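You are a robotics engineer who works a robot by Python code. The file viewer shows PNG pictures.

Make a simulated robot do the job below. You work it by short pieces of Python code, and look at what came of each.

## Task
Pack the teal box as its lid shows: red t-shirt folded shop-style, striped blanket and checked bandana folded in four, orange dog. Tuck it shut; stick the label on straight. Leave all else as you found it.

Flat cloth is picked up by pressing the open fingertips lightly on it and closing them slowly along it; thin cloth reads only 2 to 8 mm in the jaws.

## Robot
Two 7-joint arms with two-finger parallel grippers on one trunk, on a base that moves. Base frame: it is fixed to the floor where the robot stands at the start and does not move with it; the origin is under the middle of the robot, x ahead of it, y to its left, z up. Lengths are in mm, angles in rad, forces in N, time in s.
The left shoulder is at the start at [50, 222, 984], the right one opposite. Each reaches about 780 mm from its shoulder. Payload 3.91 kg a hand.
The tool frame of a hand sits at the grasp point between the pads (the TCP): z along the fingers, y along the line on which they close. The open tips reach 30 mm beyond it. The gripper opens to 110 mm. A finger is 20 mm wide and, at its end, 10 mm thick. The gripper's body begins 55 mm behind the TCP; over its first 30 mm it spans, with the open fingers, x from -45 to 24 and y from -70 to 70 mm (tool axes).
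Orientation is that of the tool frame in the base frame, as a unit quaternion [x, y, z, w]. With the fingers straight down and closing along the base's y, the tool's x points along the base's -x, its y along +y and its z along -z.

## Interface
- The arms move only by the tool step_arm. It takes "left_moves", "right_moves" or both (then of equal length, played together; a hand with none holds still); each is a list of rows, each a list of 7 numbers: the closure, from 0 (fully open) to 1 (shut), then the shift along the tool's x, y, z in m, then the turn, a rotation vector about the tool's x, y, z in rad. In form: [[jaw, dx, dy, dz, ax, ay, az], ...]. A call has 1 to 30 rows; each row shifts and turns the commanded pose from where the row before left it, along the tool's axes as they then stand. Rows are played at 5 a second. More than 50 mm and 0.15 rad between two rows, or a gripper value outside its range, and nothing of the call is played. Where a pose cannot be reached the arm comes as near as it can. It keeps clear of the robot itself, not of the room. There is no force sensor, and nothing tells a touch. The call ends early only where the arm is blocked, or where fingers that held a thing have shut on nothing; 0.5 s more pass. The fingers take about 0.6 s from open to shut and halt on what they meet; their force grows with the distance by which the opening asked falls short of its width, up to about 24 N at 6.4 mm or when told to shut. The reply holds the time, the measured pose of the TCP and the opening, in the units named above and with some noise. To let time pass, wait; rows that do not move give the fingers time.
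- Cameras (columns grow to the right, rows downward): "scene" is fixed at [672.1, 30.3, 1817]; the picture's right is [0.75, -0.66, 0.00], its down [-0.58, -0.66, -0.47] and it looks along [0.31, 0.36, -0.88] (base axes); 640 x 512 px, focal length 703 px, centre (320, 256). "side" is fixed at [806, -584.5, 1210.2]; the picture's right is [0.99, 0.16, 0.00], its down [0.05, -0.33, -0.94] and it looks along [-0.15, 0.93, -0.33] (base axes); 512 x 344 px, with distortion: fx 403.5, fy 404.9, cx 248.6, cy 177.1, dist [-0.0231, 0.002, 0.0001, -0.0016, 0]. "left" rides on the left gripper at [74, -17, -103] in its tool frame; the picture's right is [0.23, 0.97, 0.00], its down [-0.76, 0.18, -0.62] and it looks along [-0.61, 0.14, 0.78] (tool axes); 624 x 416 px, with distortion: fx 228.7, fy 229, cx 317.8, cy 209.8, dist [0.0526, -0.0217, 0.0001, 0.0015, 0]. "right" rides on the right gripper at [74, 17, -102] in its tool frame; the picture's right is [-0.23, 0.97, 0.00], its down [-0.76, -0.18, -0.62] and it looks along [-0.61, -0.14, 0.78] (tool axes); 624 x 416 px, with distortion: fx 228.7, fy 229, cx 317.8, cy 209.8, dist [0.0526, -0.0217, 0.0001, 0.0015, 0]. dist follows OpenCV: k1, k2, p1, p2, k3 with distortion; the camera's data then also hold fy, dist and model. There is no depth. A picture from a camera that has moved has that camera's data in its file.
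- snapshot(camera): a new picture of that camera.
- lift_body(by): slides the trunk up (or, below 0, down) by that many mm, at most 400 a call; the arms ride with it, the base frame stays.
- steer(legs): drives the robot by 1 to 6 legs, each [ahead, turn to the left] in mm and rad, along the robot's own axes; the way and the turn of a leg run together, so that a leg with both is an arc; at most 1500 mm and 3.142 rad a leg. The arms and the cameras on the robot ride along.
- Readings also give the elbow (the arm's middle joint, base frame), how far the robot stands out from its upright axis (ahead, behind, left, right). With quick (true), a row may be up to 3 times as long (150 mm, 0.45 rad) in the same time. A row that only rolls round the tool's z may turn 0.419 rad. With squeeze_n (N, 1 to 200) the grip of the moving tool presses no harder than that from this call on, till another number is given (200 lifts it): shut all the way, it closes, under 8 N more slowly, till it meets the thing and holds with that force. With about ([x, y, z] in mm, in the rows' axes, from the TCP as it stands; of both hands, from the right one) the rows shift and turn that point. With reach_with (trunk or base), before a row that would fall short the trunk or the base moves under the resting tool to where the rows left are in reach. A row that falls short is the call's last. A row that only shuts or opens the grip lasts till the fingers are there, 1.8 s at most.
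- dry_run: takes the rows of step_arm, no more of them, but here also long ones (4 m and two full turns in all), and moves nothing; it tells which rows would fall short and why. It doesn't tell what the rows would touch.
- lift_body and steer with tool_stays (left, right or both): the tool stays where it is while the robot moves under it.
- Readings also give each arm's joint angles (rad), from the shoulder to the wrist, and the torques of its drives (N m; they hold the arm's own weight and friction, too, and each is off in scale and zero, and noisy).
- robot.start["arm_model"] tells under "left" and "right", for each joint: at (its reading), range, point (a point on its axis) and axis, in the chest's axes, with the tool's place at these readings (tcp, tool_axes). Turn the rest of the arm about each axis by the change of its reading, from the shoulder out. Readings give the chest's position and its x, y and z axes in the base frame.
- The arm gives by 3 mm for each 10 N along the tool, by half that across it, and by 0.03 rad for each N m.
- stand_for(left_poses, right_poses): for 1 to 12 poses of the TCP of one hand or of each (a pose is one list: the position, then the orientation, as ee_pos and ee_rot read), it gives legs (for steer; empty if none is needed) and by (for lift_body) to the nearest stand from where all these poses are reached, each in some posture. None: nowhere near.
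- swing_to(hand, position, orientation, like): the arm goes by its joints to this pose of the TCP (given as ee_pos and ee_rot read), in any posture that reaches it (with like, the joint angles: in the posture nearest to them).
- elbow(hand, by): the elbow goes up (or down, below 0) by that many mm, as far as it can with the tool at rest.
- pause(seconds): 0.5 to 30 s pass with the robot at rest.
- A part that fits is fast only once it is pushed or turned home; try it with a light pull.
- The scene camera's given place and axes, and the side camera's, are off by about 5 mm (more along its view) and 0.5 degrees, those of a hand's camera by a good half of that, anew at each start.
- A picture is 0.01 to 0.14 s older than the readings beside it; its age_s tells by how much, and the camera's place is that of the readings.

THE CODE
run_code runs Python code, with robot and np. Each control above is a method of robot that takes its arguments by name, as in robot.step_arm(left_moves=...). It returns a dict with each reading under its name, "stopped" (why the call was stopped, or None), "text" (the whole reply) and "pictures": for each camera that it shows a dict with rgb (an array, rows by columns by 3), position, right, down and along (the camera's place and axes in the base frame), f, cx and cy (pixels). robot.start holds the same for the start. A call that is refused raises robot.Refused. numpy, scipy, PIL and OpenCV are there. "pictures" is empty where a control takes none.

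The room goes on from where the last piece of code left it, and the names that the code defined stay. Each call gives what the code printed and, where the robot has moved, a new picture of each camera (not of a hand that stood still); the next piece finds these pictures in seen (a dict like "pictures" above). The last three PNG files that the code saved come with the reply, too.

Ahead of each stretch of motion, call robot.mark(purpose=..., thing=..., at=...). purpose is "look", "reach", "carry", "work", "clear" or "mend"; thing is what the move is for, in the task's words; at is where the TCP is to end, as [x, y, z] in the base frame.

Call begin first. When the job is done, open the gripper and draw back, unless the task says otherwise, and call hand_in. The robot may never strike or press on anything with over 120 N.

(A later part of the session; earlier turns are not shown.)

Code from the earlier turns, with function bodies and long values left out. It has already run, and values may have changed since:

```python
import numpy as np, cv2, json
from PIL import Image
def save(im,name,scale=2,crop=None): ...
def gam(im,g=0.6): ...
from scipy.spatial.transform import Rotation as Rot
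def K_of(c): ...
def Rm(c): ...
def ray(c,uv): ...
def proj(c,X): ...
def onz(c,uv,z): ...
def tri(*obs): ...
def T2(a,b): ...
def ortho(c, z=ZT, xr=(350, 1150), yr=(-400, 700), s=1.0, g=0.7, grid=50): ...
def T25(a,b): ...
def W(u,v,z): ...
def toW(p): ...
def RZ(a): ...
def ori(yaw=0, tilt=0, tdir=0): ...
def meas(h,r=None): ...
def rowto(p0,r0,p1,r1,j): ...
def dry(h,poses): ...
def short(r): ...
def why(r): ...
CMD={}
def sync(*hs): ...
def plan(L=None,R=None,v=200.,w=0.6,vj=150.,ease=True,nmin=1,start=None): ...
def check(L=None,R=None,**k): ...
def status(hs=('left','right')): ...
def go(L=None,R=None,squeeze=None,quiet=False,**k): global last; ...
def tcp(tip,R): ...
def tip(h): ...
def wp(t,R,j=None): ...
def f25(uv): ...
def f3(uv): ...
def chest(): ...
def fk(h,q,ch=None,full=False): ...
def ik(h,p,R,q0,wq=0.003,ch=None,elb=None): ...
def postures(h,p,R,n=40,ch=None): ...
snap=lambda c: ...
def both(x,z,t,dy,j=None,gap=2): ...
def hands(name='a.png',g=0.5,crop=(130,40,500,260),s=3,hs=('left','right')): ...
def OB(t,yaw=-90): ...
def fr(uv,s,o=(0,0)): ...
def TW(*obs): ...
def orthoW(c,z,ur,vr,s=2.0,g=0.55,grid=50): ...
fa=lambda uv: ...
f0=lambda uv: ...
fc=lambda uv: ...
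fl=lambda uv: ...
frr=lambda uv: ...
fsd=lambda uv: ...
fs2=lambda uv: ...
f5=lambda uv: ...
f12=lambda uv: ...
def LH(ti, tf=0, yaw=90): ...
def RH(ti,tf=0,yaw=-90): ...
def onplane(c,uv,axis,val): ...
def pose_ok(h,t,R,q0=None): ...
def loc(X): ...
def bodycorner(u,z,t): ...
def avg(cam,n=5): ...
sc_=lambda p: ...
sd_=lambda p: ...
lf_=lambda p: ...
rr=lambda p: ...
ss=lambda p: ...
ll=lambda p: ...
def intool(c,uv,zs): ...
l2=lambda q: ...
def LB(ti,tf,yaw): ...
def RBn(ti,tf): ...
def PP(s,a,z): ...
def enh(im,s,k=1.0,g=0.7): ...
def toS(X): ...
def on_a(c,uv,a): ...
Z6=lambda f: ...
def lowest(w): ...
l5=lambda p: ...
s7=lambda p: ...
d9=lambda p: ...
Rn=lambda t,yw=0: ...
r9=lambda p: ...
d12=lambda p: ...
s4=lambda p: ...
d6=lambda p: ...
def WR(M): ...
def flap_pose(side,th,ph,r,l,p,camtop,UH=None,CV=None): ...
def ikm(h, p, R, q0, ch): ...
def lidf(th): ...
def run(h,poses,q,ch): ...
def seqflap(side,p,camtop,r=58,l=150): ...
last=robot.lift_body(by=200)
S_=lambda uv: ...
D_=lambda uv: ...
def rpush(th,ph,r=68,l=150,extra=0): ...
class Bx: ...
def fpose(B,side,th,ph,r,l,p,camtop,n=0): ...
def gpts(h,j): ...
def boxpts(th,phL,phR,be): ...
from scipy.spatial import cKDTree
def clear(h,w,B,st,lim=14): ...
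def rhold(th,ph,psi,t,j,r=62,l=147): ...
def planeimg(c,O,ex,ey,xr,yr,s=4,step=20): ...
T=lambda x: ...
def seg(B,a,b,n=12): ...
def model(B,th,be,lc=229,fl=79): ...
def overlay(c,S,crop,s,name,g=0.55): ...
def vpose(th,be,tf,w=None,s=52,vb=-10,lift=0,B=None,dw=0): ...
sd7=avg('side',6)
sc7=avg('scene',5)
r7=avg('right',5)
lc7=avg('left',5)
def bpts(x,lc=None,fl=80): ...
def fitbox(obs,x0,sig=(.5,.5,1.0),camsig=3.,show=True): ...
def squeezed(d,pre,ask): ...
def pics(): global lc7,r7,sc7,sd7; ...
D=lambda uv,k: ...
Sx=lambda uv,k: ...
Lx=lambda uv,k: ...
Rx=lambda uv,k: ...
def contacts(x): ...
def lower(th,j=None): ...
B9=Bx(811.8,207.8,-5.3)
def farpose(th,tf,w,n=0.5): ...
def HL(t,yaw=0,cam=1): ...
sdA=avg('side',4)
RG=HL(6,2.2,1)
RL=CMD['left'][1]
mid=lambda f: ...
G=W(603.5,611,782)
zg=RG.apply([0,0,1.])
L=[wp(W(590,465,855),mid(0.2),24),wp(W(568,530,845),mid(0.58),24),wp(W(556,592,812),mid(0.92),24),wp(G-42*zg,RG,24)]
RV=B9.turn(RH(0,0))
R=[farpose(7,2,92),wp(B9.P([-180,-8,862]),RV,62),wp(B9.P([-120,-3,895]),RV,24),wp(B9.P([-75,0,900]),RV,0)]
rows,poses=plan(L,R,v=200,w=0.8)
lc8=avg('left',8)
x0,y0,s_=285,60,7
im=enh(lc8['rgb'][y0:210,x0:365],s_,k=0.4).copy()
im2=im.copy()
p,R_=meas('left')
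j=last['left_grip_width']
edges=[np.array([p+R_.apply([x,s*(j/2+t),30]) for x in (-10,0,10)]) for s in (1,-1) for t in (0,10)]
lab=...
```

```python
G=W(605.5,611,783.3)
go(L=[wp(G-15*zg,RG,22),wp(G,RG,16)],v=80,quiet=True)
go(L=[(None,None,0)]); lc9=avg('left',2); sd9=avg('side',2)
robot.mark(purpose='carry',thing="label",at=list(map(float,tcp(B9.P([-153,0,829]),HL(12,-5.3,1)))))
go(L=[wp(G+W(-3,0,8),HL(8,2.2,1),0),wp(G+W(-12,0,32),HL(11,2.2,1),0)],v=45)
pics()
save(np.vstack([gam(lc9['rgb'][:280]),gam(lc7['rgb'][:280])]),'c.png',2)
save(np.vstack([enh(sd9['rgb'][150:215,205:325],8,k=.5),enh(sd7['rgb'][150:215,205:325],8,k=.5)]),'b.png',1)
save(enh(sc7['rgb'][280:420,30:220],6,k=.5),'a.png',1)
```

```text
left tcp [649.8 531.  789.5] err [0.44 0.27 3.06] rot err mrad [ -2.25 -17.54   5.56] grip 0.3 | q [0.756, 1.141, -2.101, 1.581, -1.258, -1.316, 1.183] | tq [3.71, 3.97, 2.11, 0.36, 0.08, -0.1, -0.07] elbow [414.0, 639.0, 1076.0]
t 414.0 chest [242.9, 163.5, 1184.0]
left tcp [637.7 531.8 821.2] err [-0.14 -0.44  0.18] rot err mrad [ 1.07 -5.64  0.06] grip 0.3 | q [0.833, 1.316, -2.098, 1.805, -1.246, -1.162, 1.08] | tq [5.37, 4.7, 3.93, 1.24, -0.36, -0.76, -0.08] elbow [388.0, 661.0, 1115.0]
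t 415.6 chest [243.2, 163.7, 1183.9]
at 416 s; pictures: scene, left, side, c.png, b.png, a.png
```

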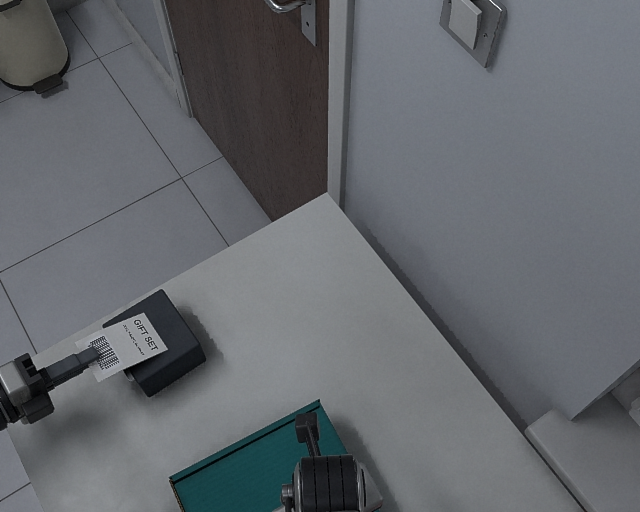

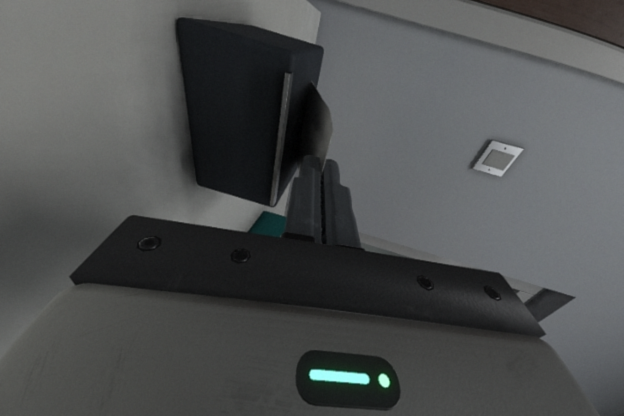

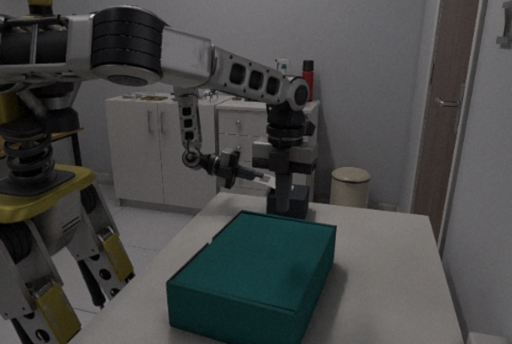

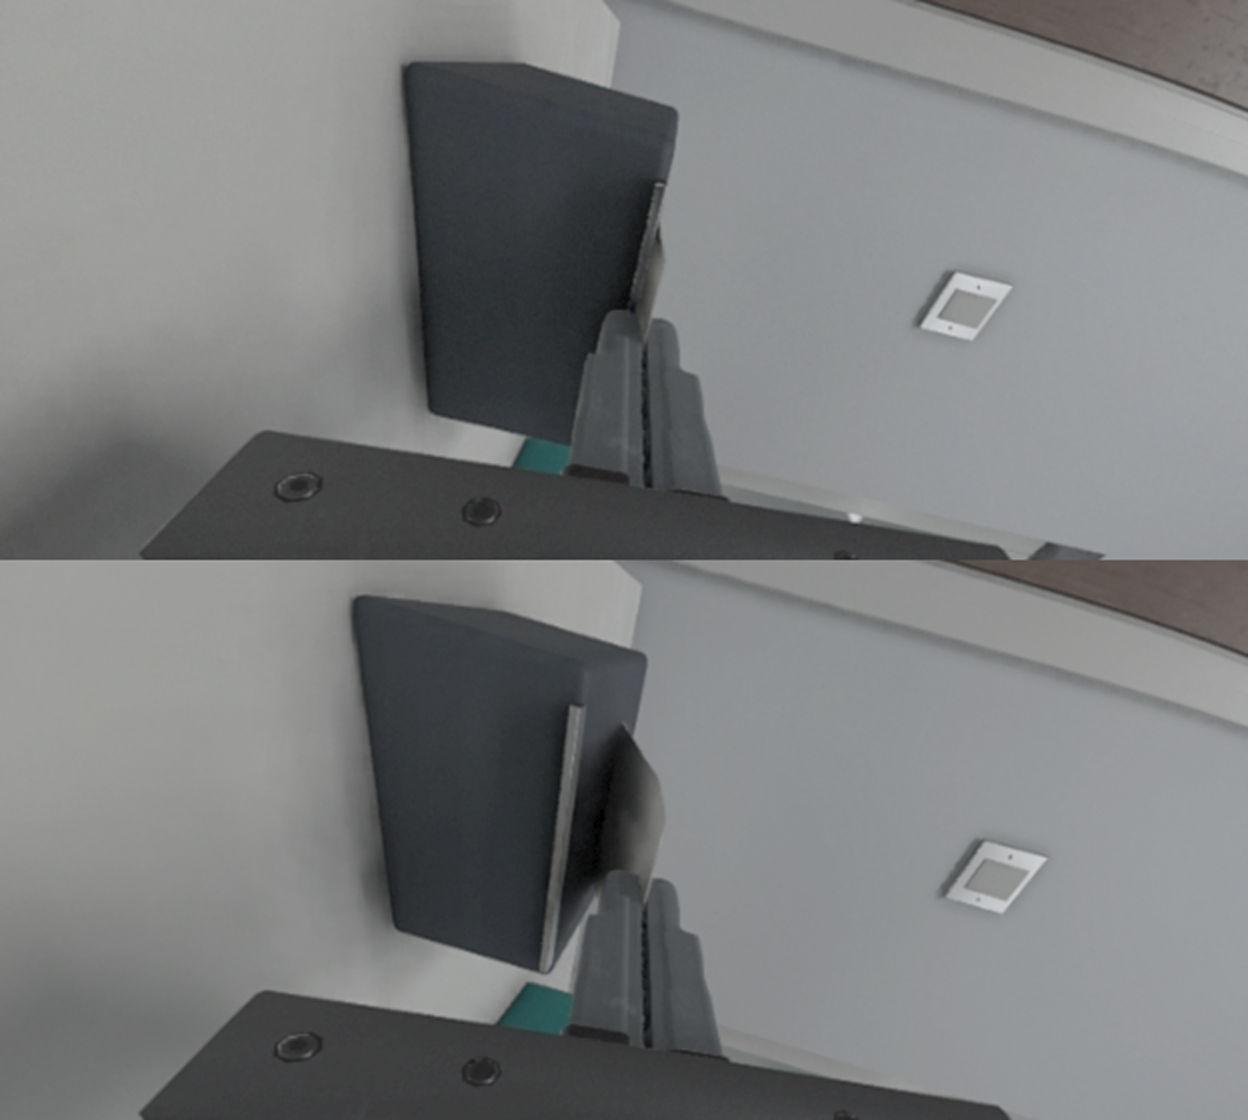

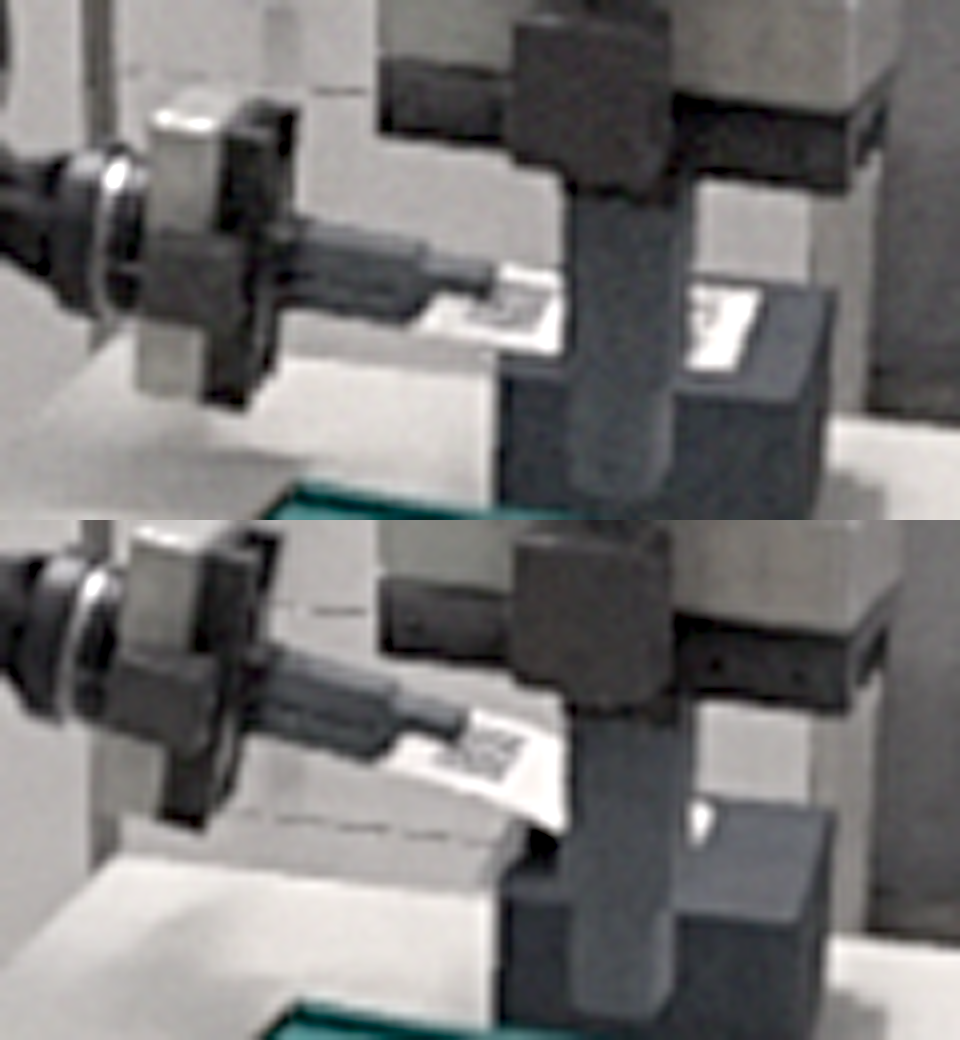

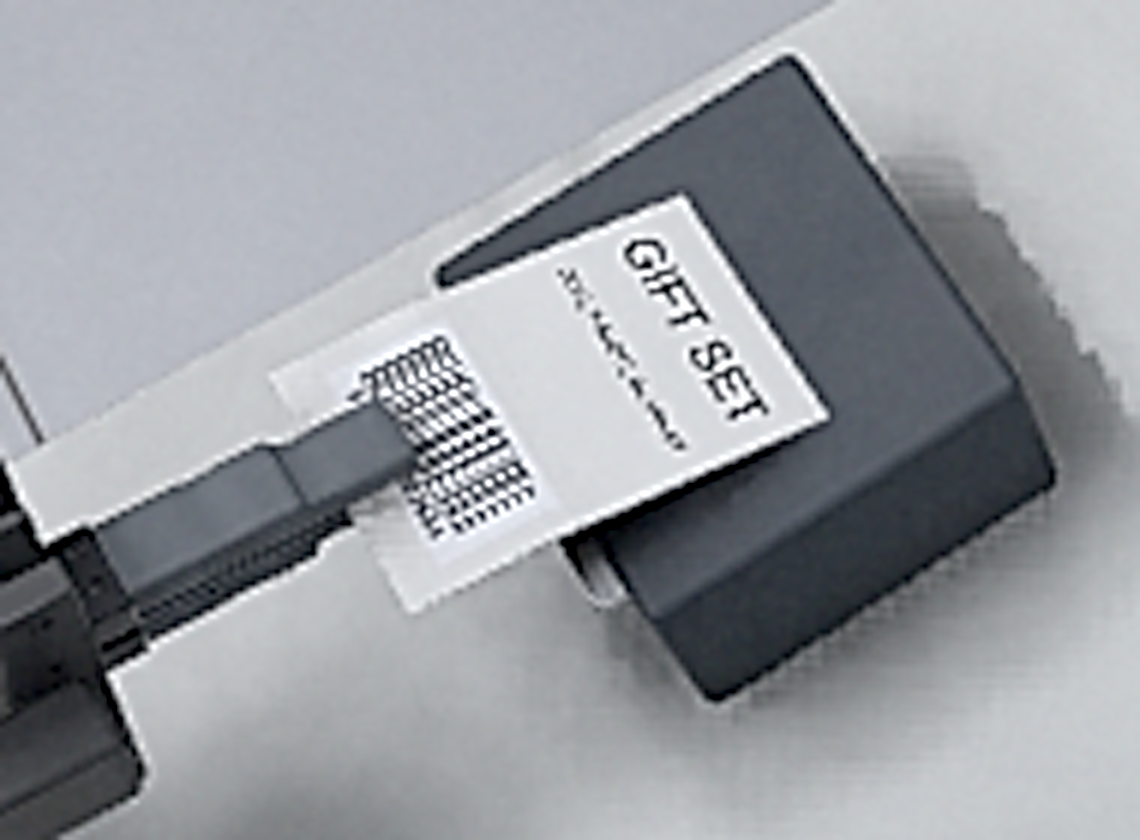

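```python
L=[wp(W(592,606,852),HL(11,1.5,1),0),wp(W(600,560,884),HL(11,0,1),0),wp(W(618,470,888),HL(11,-2,1),0)]
if check(L=L,v=150): go(L=L,v=150)
pics()
save(gam(lc7['rgb']),'c.png',2)
save(enh(sd7['rgb'][130:225,205:345],8,k=.5),'b.png',1)
save(enh(sc7['rgb'][340:512,50:250],6,k=.5),'a.png',1)
```

```text
dry 8 rows: every row is in reach
left tcp [644.7 391.  894.2] err [ 0.43 -0.4   0.48] rot err mrad [-0.84 -4.06  2.06] grip 0.3 | q [0.927, 1.208, -2.021, 2.206, -0.963, -1.223, 0.567] | tq [5.76, 2.64, 5.17, 2.64, -0.62, -0.48, -0.11] elbow [419.0, 647.0, 1105.0]
t 417.7 chest [243.2, 163.7, 1185.0]
at 418 s; pictures: scene, left, side, c.png, b.png, a.png
```

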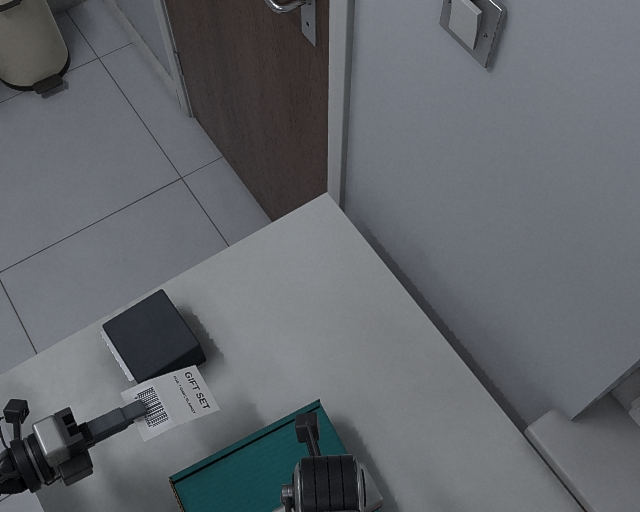

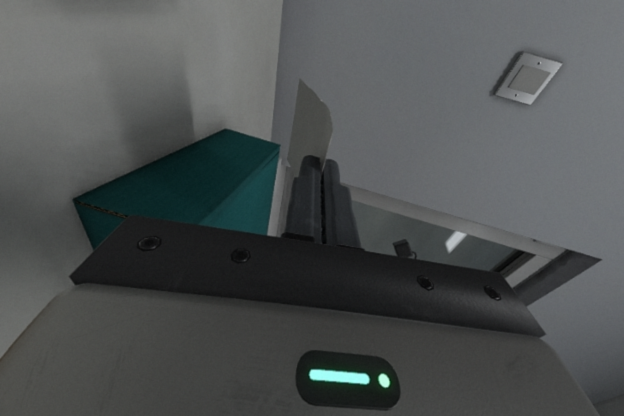

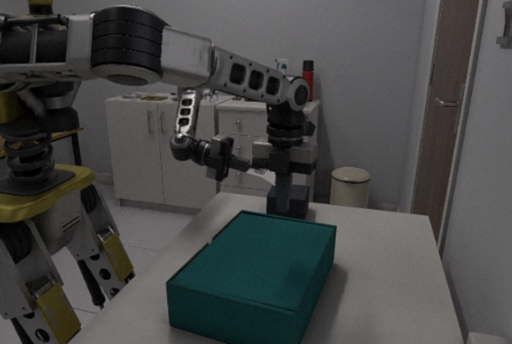

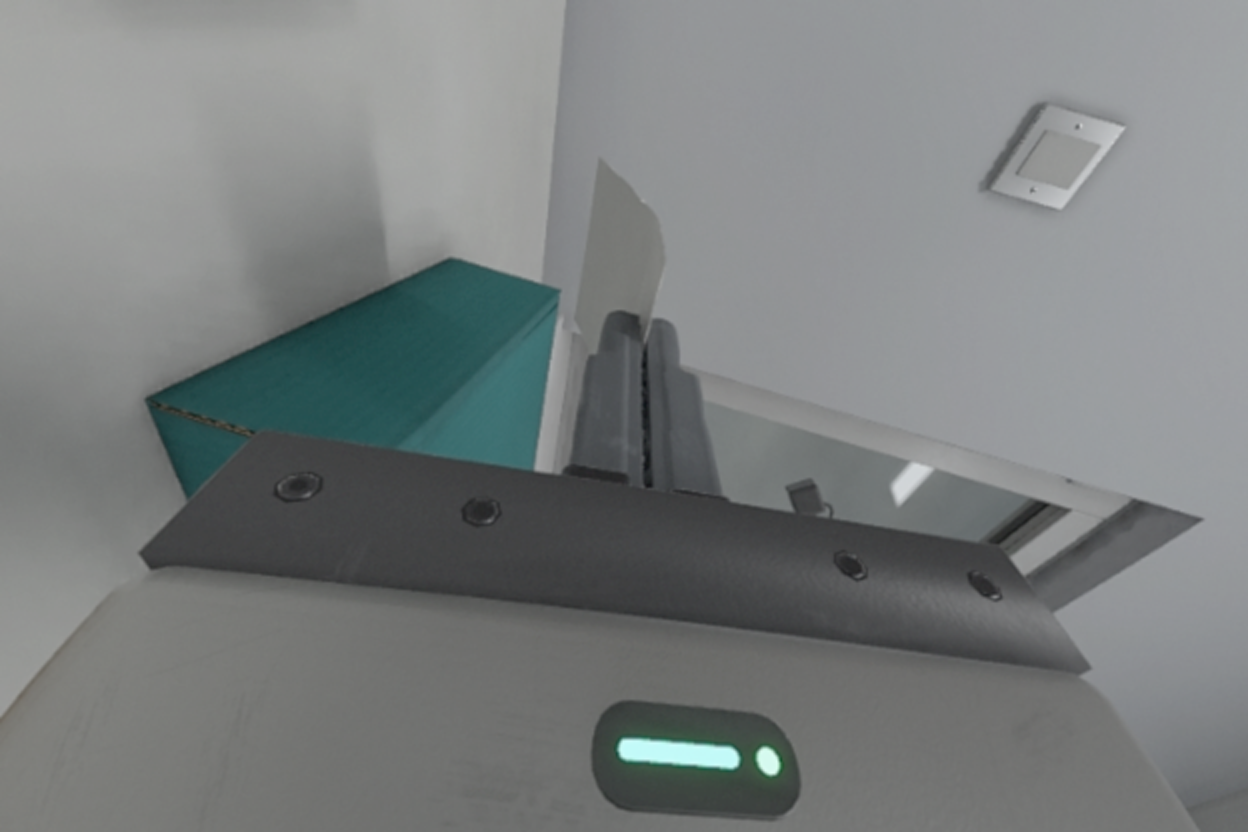

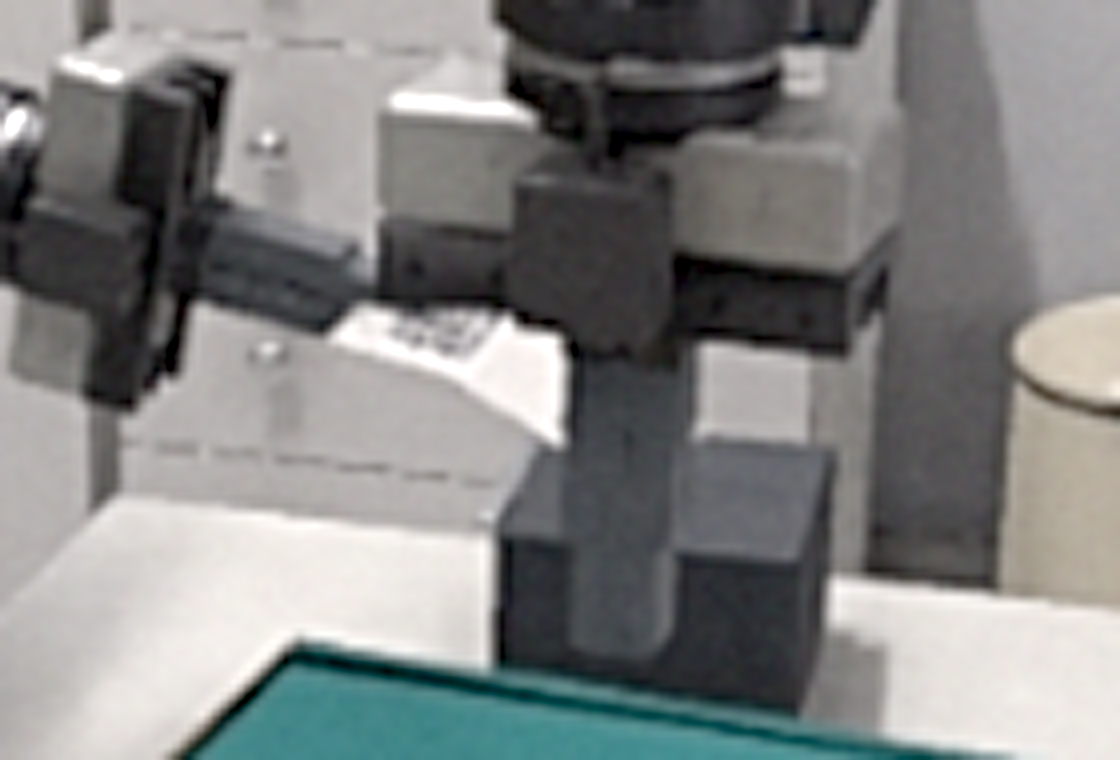

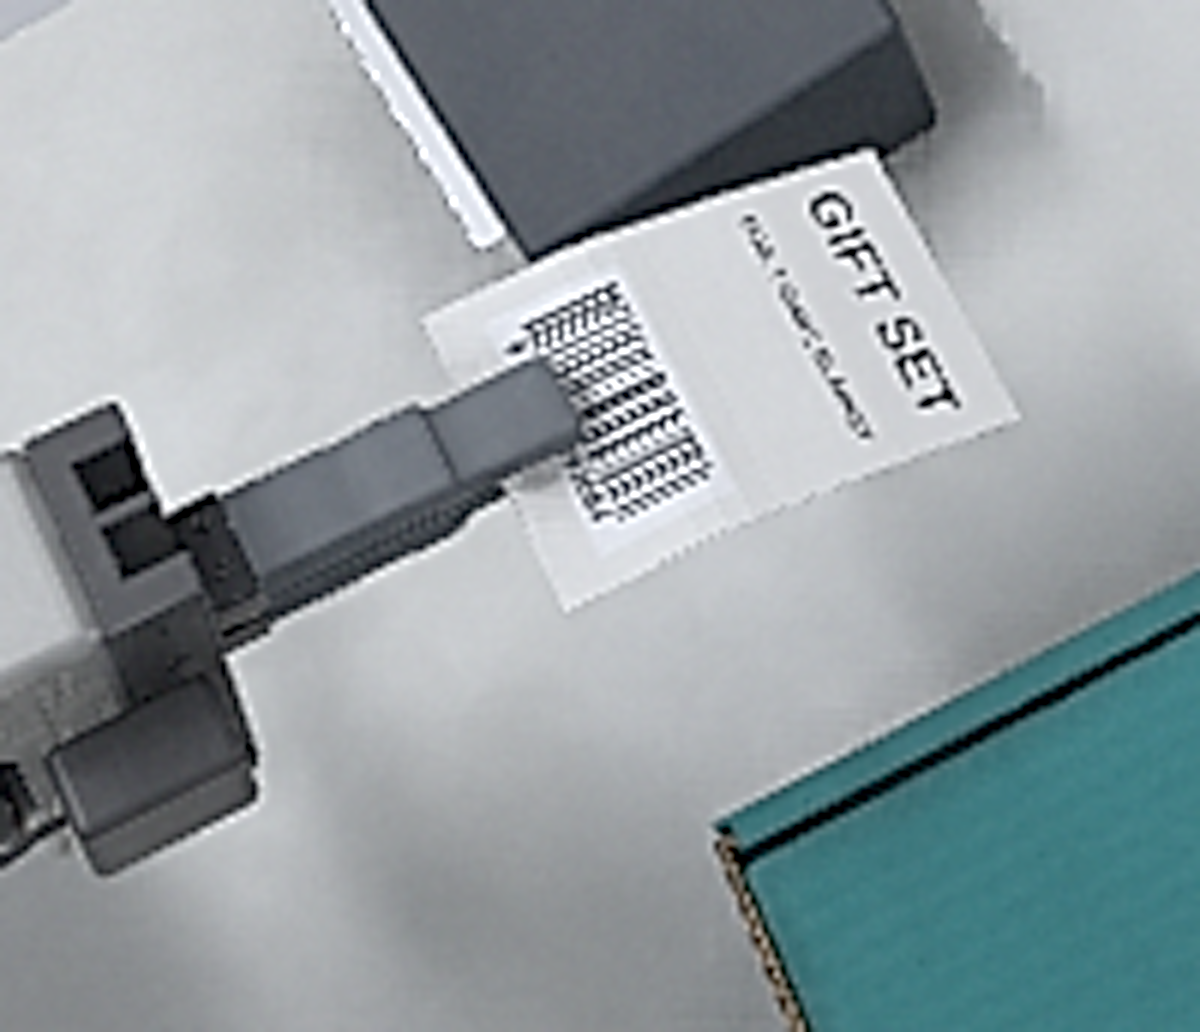

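```python
o=(50,340); Sx=lambda uv:(sc7,fr(uv,6,o))
FLc=TW(Sx((875,148)),(lc7,fr((600,158),2))); FRc=TW(Sx((1021,417)),(lc7,fr((576,318),2))); print(FLc,FRc)
print('tip',toW(tip('left')))
def edgefit(c,a,b,z,half=3.0,n=40,chan=None):
    """sub-pixel straight edge between two pixels; returns two W points on the plane z"""
    im=c['rgb'].astype(np.float32); g=im.mean(2) if chan is None else chan(im)
    a=np.array(a,float); b=np.array(b,float); d=(b-a)/np.linalg.norm(b-a); nn=np.array([-d[1],d[0]]); ts=np.arange(-half,half+.01,.1); P=[]
    for f in np.linspace(.08,.92,n):
        q=a+(b-a)*f; xy=(q+ts[:,None]*nn).astype(np.float32); pr=cv2.remap(g,xy[None,:,0],xy[None,:,1],cv2.INTER_CUBIC)[0]
        gr=np.abs(np.gradient(cv2.GaussianBlur(pr[None],(0,0),4)[0])); P.append(q+ts[gr.argmax()]*nn)
    X=np.array([onplane(c,q,2,z)[:2] for q in P]); keep=np.ones(len(X),bool)
    for _ in range(3):
        m=X[keep].mean(0); vt=np.linalg.svd(X[keep]-m)[2]; e=(X-m)@vt[1]; keep=np.abs(e)<max(0.3,2*e[keep].std())
    ang=(np.degrees(np.arctan2(vt[0][1],vt[0][0]))+45)%90-45
    return np.round(m,1),round(float(ang),2),round(float(e[keep].std()),2)
zf=float((FLc[0][2]+FRc[0][2])/2)
print('label far edge',edgefit(sc7,fr((875,148),6,o),fr((1021,417),6,o),zf))
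for a in ((421,320),(568,610)): print('near corner',onplane(sc7,fr(a,6,o),2,892))
print('box left edge',edgefit(sc7,(169.3,477.5),(319,399.5),806))
print('box back edge',edgefit(sc7,(320,401),(346,449),806))
print('right cam: back',edgefit(r7,(399.5,0),(399,230),806),'front',edgefit(r7,(65,0),(165,146),806,half=2))
for uv in ((799,466),(484,514),(330,295),(360,333)): print(onplane(r7,fr(uv,2),2,806),B9.fromW(onplane(r7,fr(uv,2),2,806)))
```

```text
(array([704.97, 502.87, 848.2 ]), [0.0, 0.0]) (array([701.78, 427.13, 848.6 ]), [1.2, 1.2])
tip [618.5  469.72 888.6 ]
label far edge (array([702.6, 463.9]), -2.2, 0.11)
near corner [598.3 506.7 892. ]
near corner [596. 430. 892.]
box left edge (array([713.2, 384.3]), -5.77, 0.12)
box back edge (array([826.3, 328.5]), -5.44, 0.13)
right cam: back (array([810.8, 189.6]), -5.58, 0.11) front (array([586.1, 302.9]), -4.86, 0.1)
[795.8  40.6 806. ] [  -0.5 -168.   806. ]
[565.   62.8 806. ] [-232.4 -167.2  806. ]
[579.  240.3 806. ] [-234.8   10.9  806. ]
[578.8 217.7 806. ] [-232.9  -11.7  806. ]
at 418 s; pictures: none, as the robot has not moved
```

```python
lc9=avg('left',10); save(enh(lc9['rgb'][65:185,270:360],9,k=0.5),'c.png',1)
Bt=Bx(618.5,469.7,-2); T=lambda x:Bt.P(x)-Bt.P([0,0,0])
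im=planeimg(lc9,Bt.P([0,36.8,888.6]),T([1,0,0]),np.array([0,0,1.]),(-30,100),(-55,20),s=8,step=10); Image.fromarray(im).save('a.png')
```

```text
at 418 s; pictures: c.png, a.png
```

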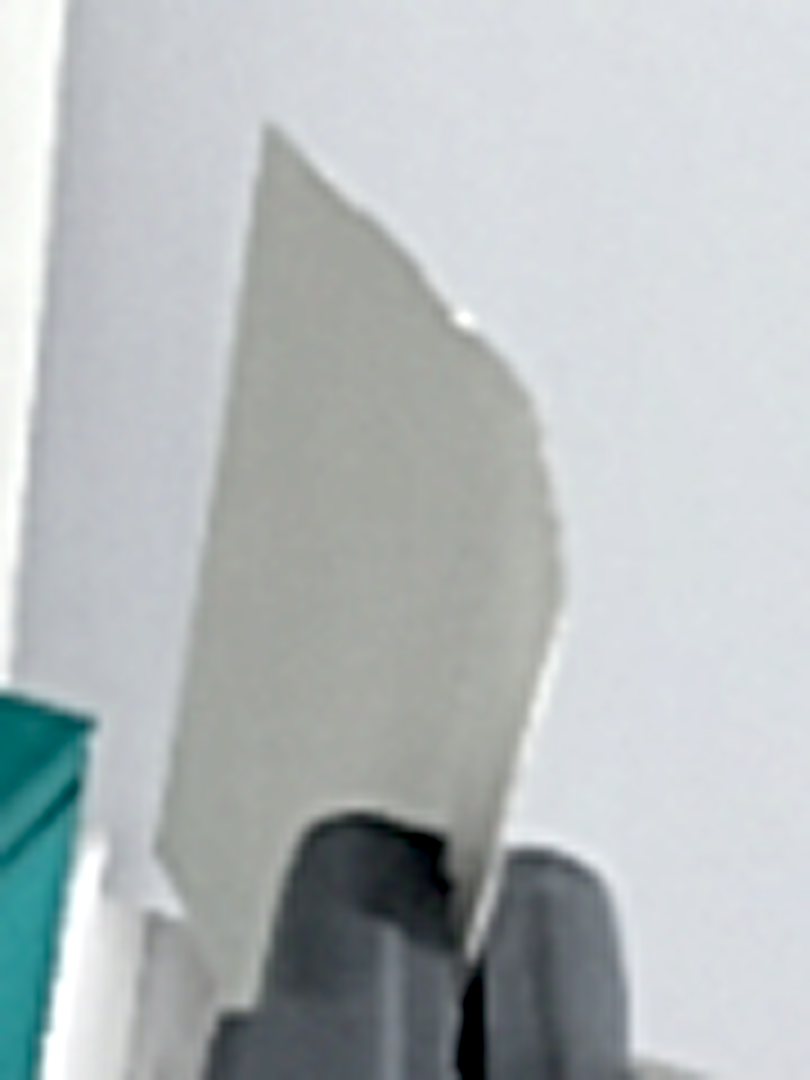

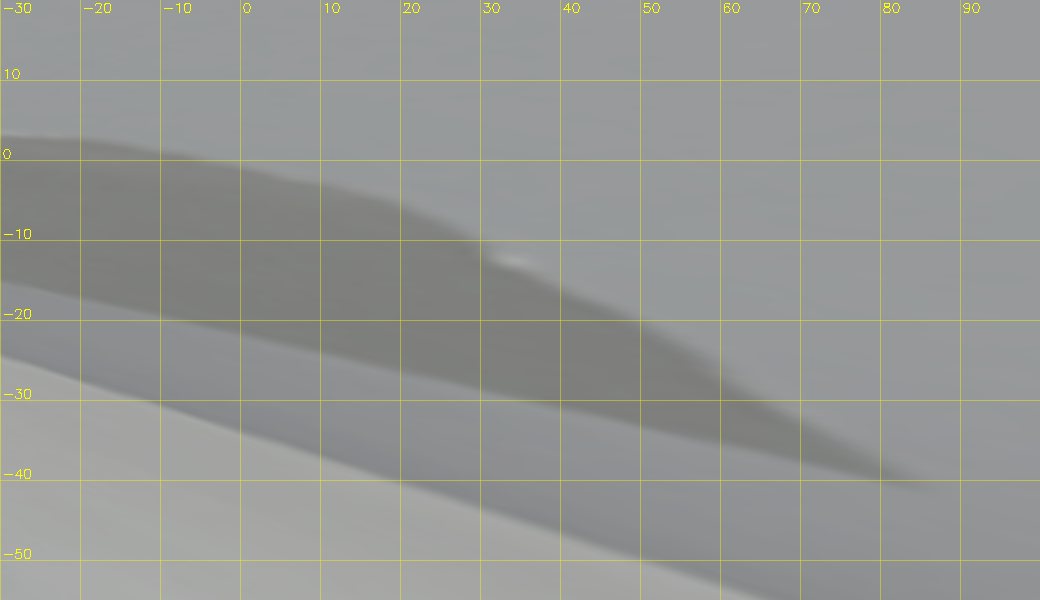

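```python
B9=Bx(811.5,207.6,-5.5); YL=-5.4
zl=lambda u:807+0.022*u
def lpose(al,t,up=0,j=0,UF=-60,back=0):
    a,tt=np.radians([al,t]); R=HL(t,YL,1)
    P=B9.P([UF-72*np.cos(a)-22.5*np.cos(tt),1.7,zl(UF)+0.5+72*np.sin(a)+22.5*np.sin(tt)+up])
    return wp(P-back*R.apply([0,0,1.]),R,j)
L=[wp(W(645,350,884),HL(14,-4,1),0),lpose(35,18,12)]
cp,cR=chest(); qL=np.array(last['left_joint angles'])
print(run('left',[(w_[0]+w_[1].apply([0,0,30]),w_[1]) for w_ in L+[lpose(20,28),lpose(2,40),lpose(2,40,back=50)]],qL,(cp,cR))[:2])
if check(L=L+[lpose(20,28),lpose(2,40),lpose(2,40,back=50)],v=160): go(L=L,v=160)
pics()
save(gam(r7['rgb']),'r.png',2); save(gam(lc7['rgb']),'c.png',2)
save(enh(sd7['rgb'][170:290,170:330],7,k=.5),'b.png',1)
```

```text
([(0.34, 4), (0.6, 4), (0.59, 4), (0.6, 4), (0.41, 4)], 0.0)
dry 14 rows: every row is in reach
left tcp [667.4 140.4 876.4] err [ 0.22 -0.37  0.7 ] rot err mrad [-2.4  -3.62 -0.73] grip 0.3 | q [0.902, 0.374, -1.824, 1.918, -0.471, -1.492, 0.182] | tq [10.62, -0.52, 6.1, 3.5, -0.81, -0.37, -0.14] elbow [534.0, 458.0, 1004.0]
t 420.1 chest [243.3, 163.7, 1183.6]
at 420 s; pictures: scene, left, side, r.png, c.png, b.png
```

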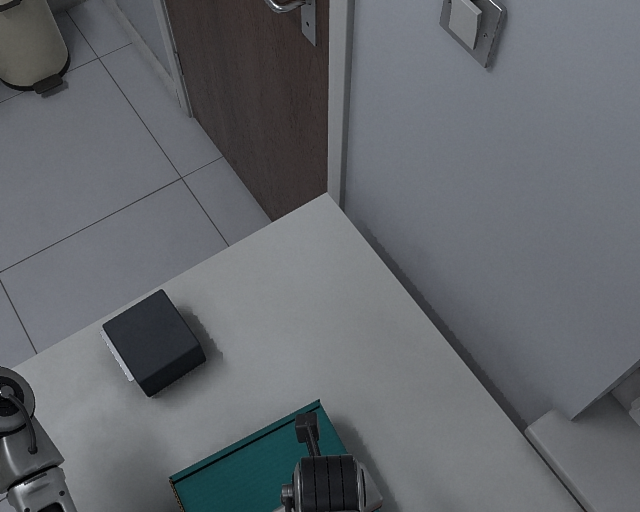

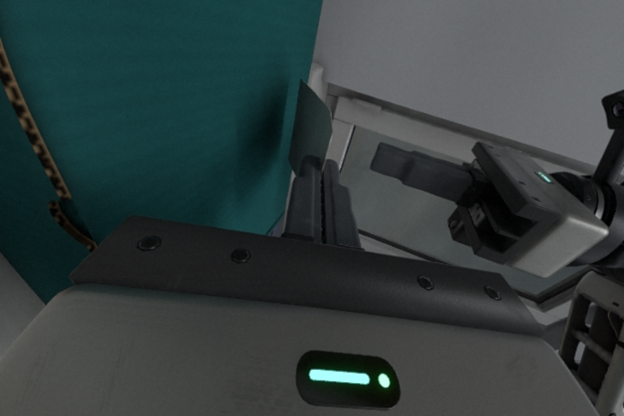

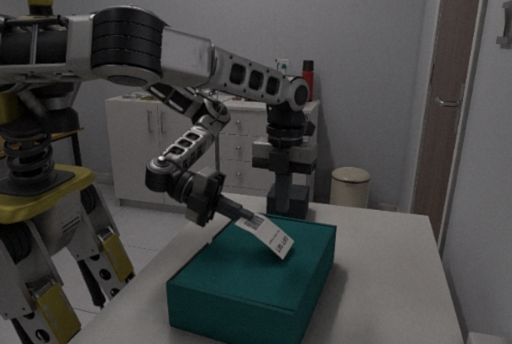

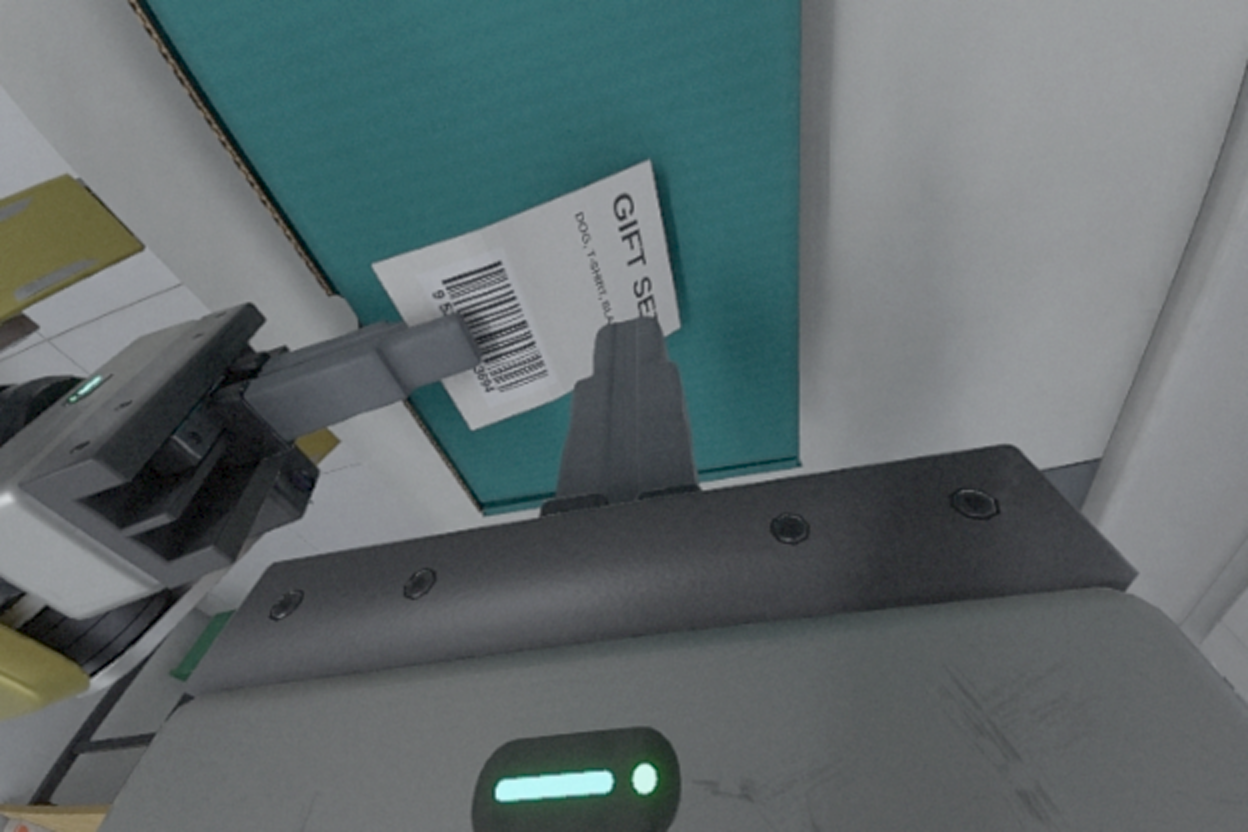

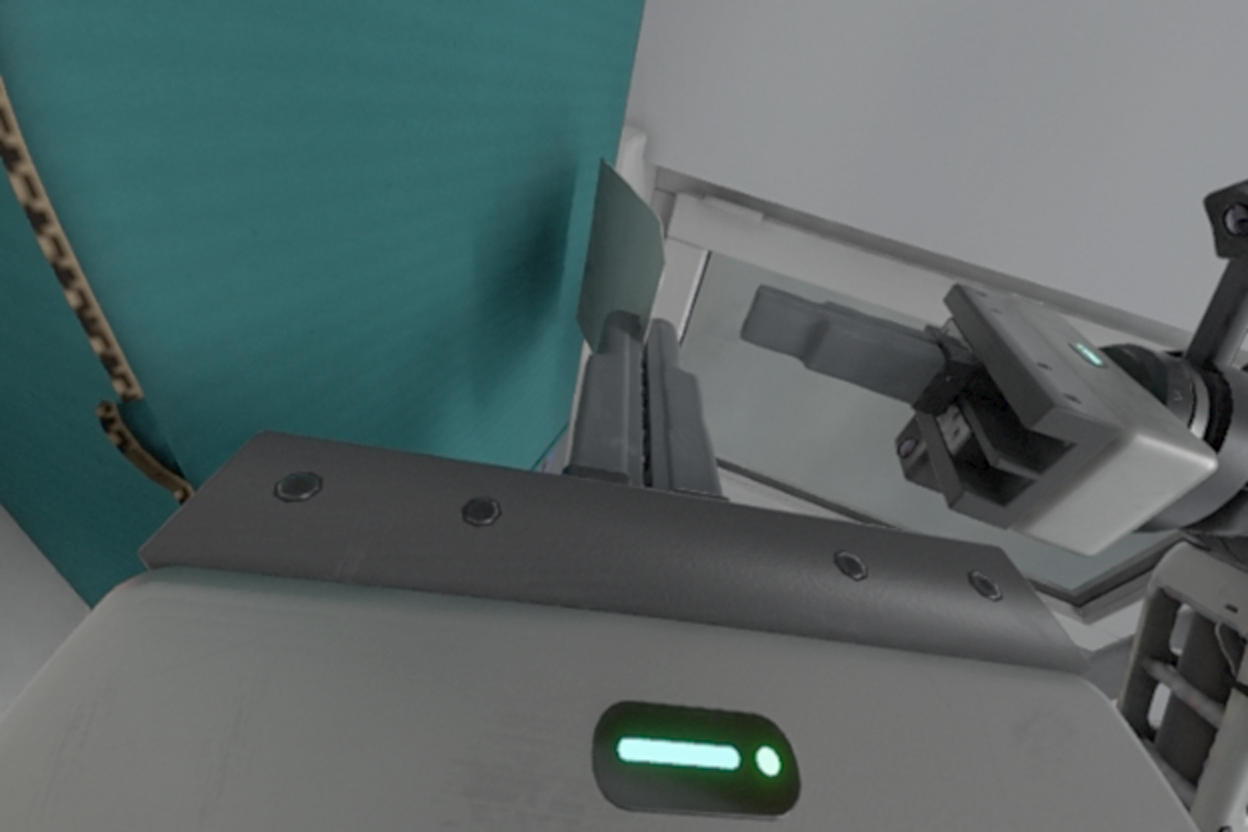

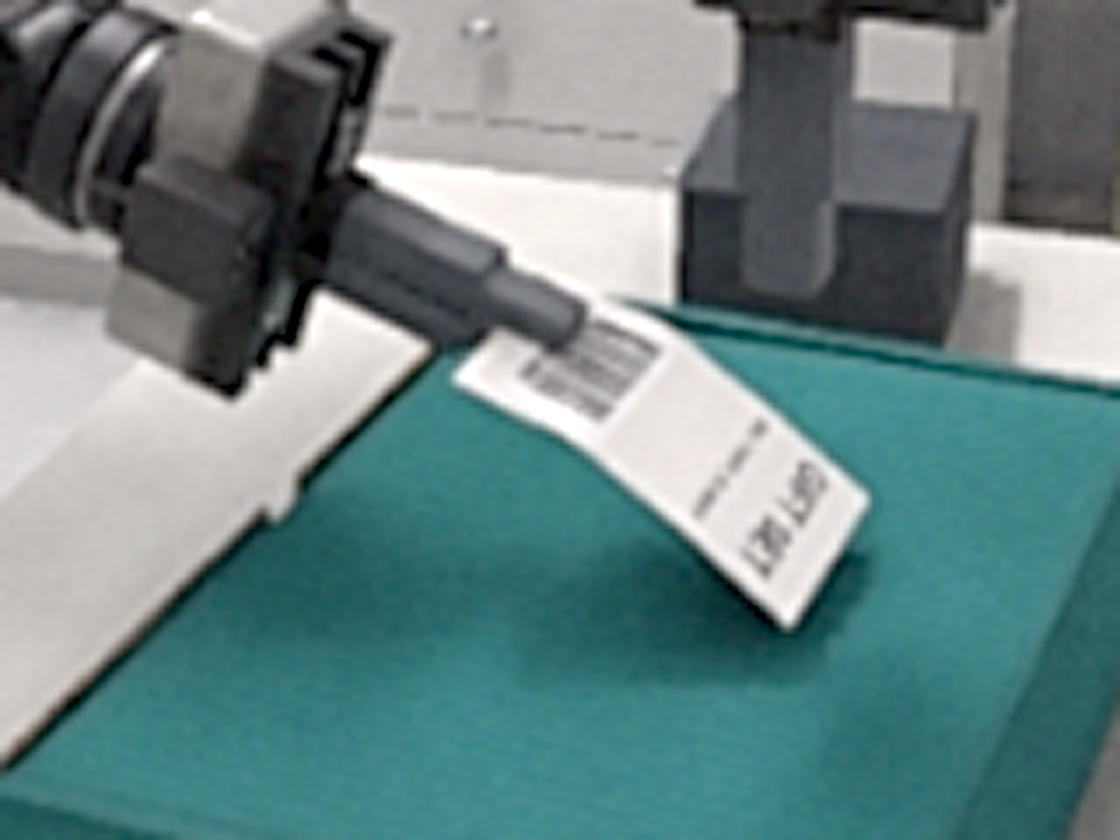

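```python
Ds=lambda uv:(sd7,fr(uv,7,(170,170)))
a=TW((r7,fr((650,159),2)),(lc7,fr((602,159),2)),Ds((872,498))); b=TW((r7,fr((680,327),2)),(lc7,fr((578,316),2)),Ds((788,632)))
print(B9.fromW(a[0]),a[1],B9.fromW(b[0]),b[1])
print('far edge',edgefit(r7,fr((650,159),2),fr((680,327),2),818,half=2.5),'hinge',edgefit(r7,(399.5,0),(399,230),806))
print('near edge',[B9.fromW(onplane(r7,fr(uv,2),2,872)) for uv in ((372,265),(471,430))])
print('left tip',B9.to(tip('left')))
```

```text
[-61.7  36.7 817.3] [0.6, 1.2, 1.5] [-61.2 -39.3 816.9] [1.2, 3.9, 3.6]
far edge (array([751. , 215.2]), -5.26, 0.12) hinge (array([810.7, 187.3]), -5.58, 0.12)
near edge [array([-161.7,   35.1,  872. ]), array([-161.7,  -42. ,  872. ])]
left tip [-140.04    1.35  867.25]
at 420 s; pictures: none, as the robot has not moved
```

```python
L=[lpose(35,18,1),lpose(26,24),lpose(16,31),lpose(7,37),lpose(0,40),lpose(0,40)]
RP=B9.turn(RH(0,-4))
def rp(u,dz,j=0,v=-1,R=None): return wp(B9.P([u,v,zl(u)+dz]),R or RP,j)
R=[rp(-75,88),rp(-76,76),rp(-78,58),rp(-80,38),rp(-82,20),rp(-83,7)]
def hands(wl,wr):
    A=wl[0]+wl[1].apply(np.vstack(list(gpts('left',wl[2]).values()))); Bq=wr[0]+wr[1].apply(np.vstack(list(gpts('right',wr[2]).values())))
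    return round(float(cKDTree(A).query(Bq)[0].min()),1)
print([hands(a,b) for a,b in zip(L,R)])
robot.mark(purpose='carry',thing="label (lay it on the lid)",at=list(map(float,L[-1][0])))
if check(L=L,R=R,v=60,w=0.35): go(L=L,R=R,v=60,w=0.35)
pics()
save(gam(r7['rgb']),'r.png',2); save(gam(lc7['rgb']),'c.png',2)
save(enh(sd7['rgb'][170:290,170:330],7,k=.5),'b.png',1)
```

```text
[59.9, 60.2, 44.9, 31.4, 24.6, 24.8]
dry 10 rows: every row is in reach
left tcp [664.1 141.6 841.2] err [0.14 0.08 1.27] rot err mrad [-2.91 -4.65 -3.05] grip 0.3 | q [0.932, 0.379, -1.712, 1.911, -0.007, -1.407, 0.033] | tq [12.1, -0.48, 6.24, 2.76, -0.7, -0.35, -0.06] elbow [540.0, 458.0, 1012.0]
right tcp [751.8 118.1 841.1] err [-0.57 -0.46 -1.  ] rot err mrad [-3.74  0.38 -4.63] grip 0.0 | q [1.454, 0.024, -1.981, 0.942, -1.356, 1.206, -0.52] | tq [22.9, -0.28, 4.78, -0.33, 0.13, -0.11, -0.02] elbow [573.0, -70.0, 1141.0]
t 422.5 chest [243.2, 163.6, 1183.4]
at 423 s; pictures: scene, right, left, side, r.png, c.png, b.png
```

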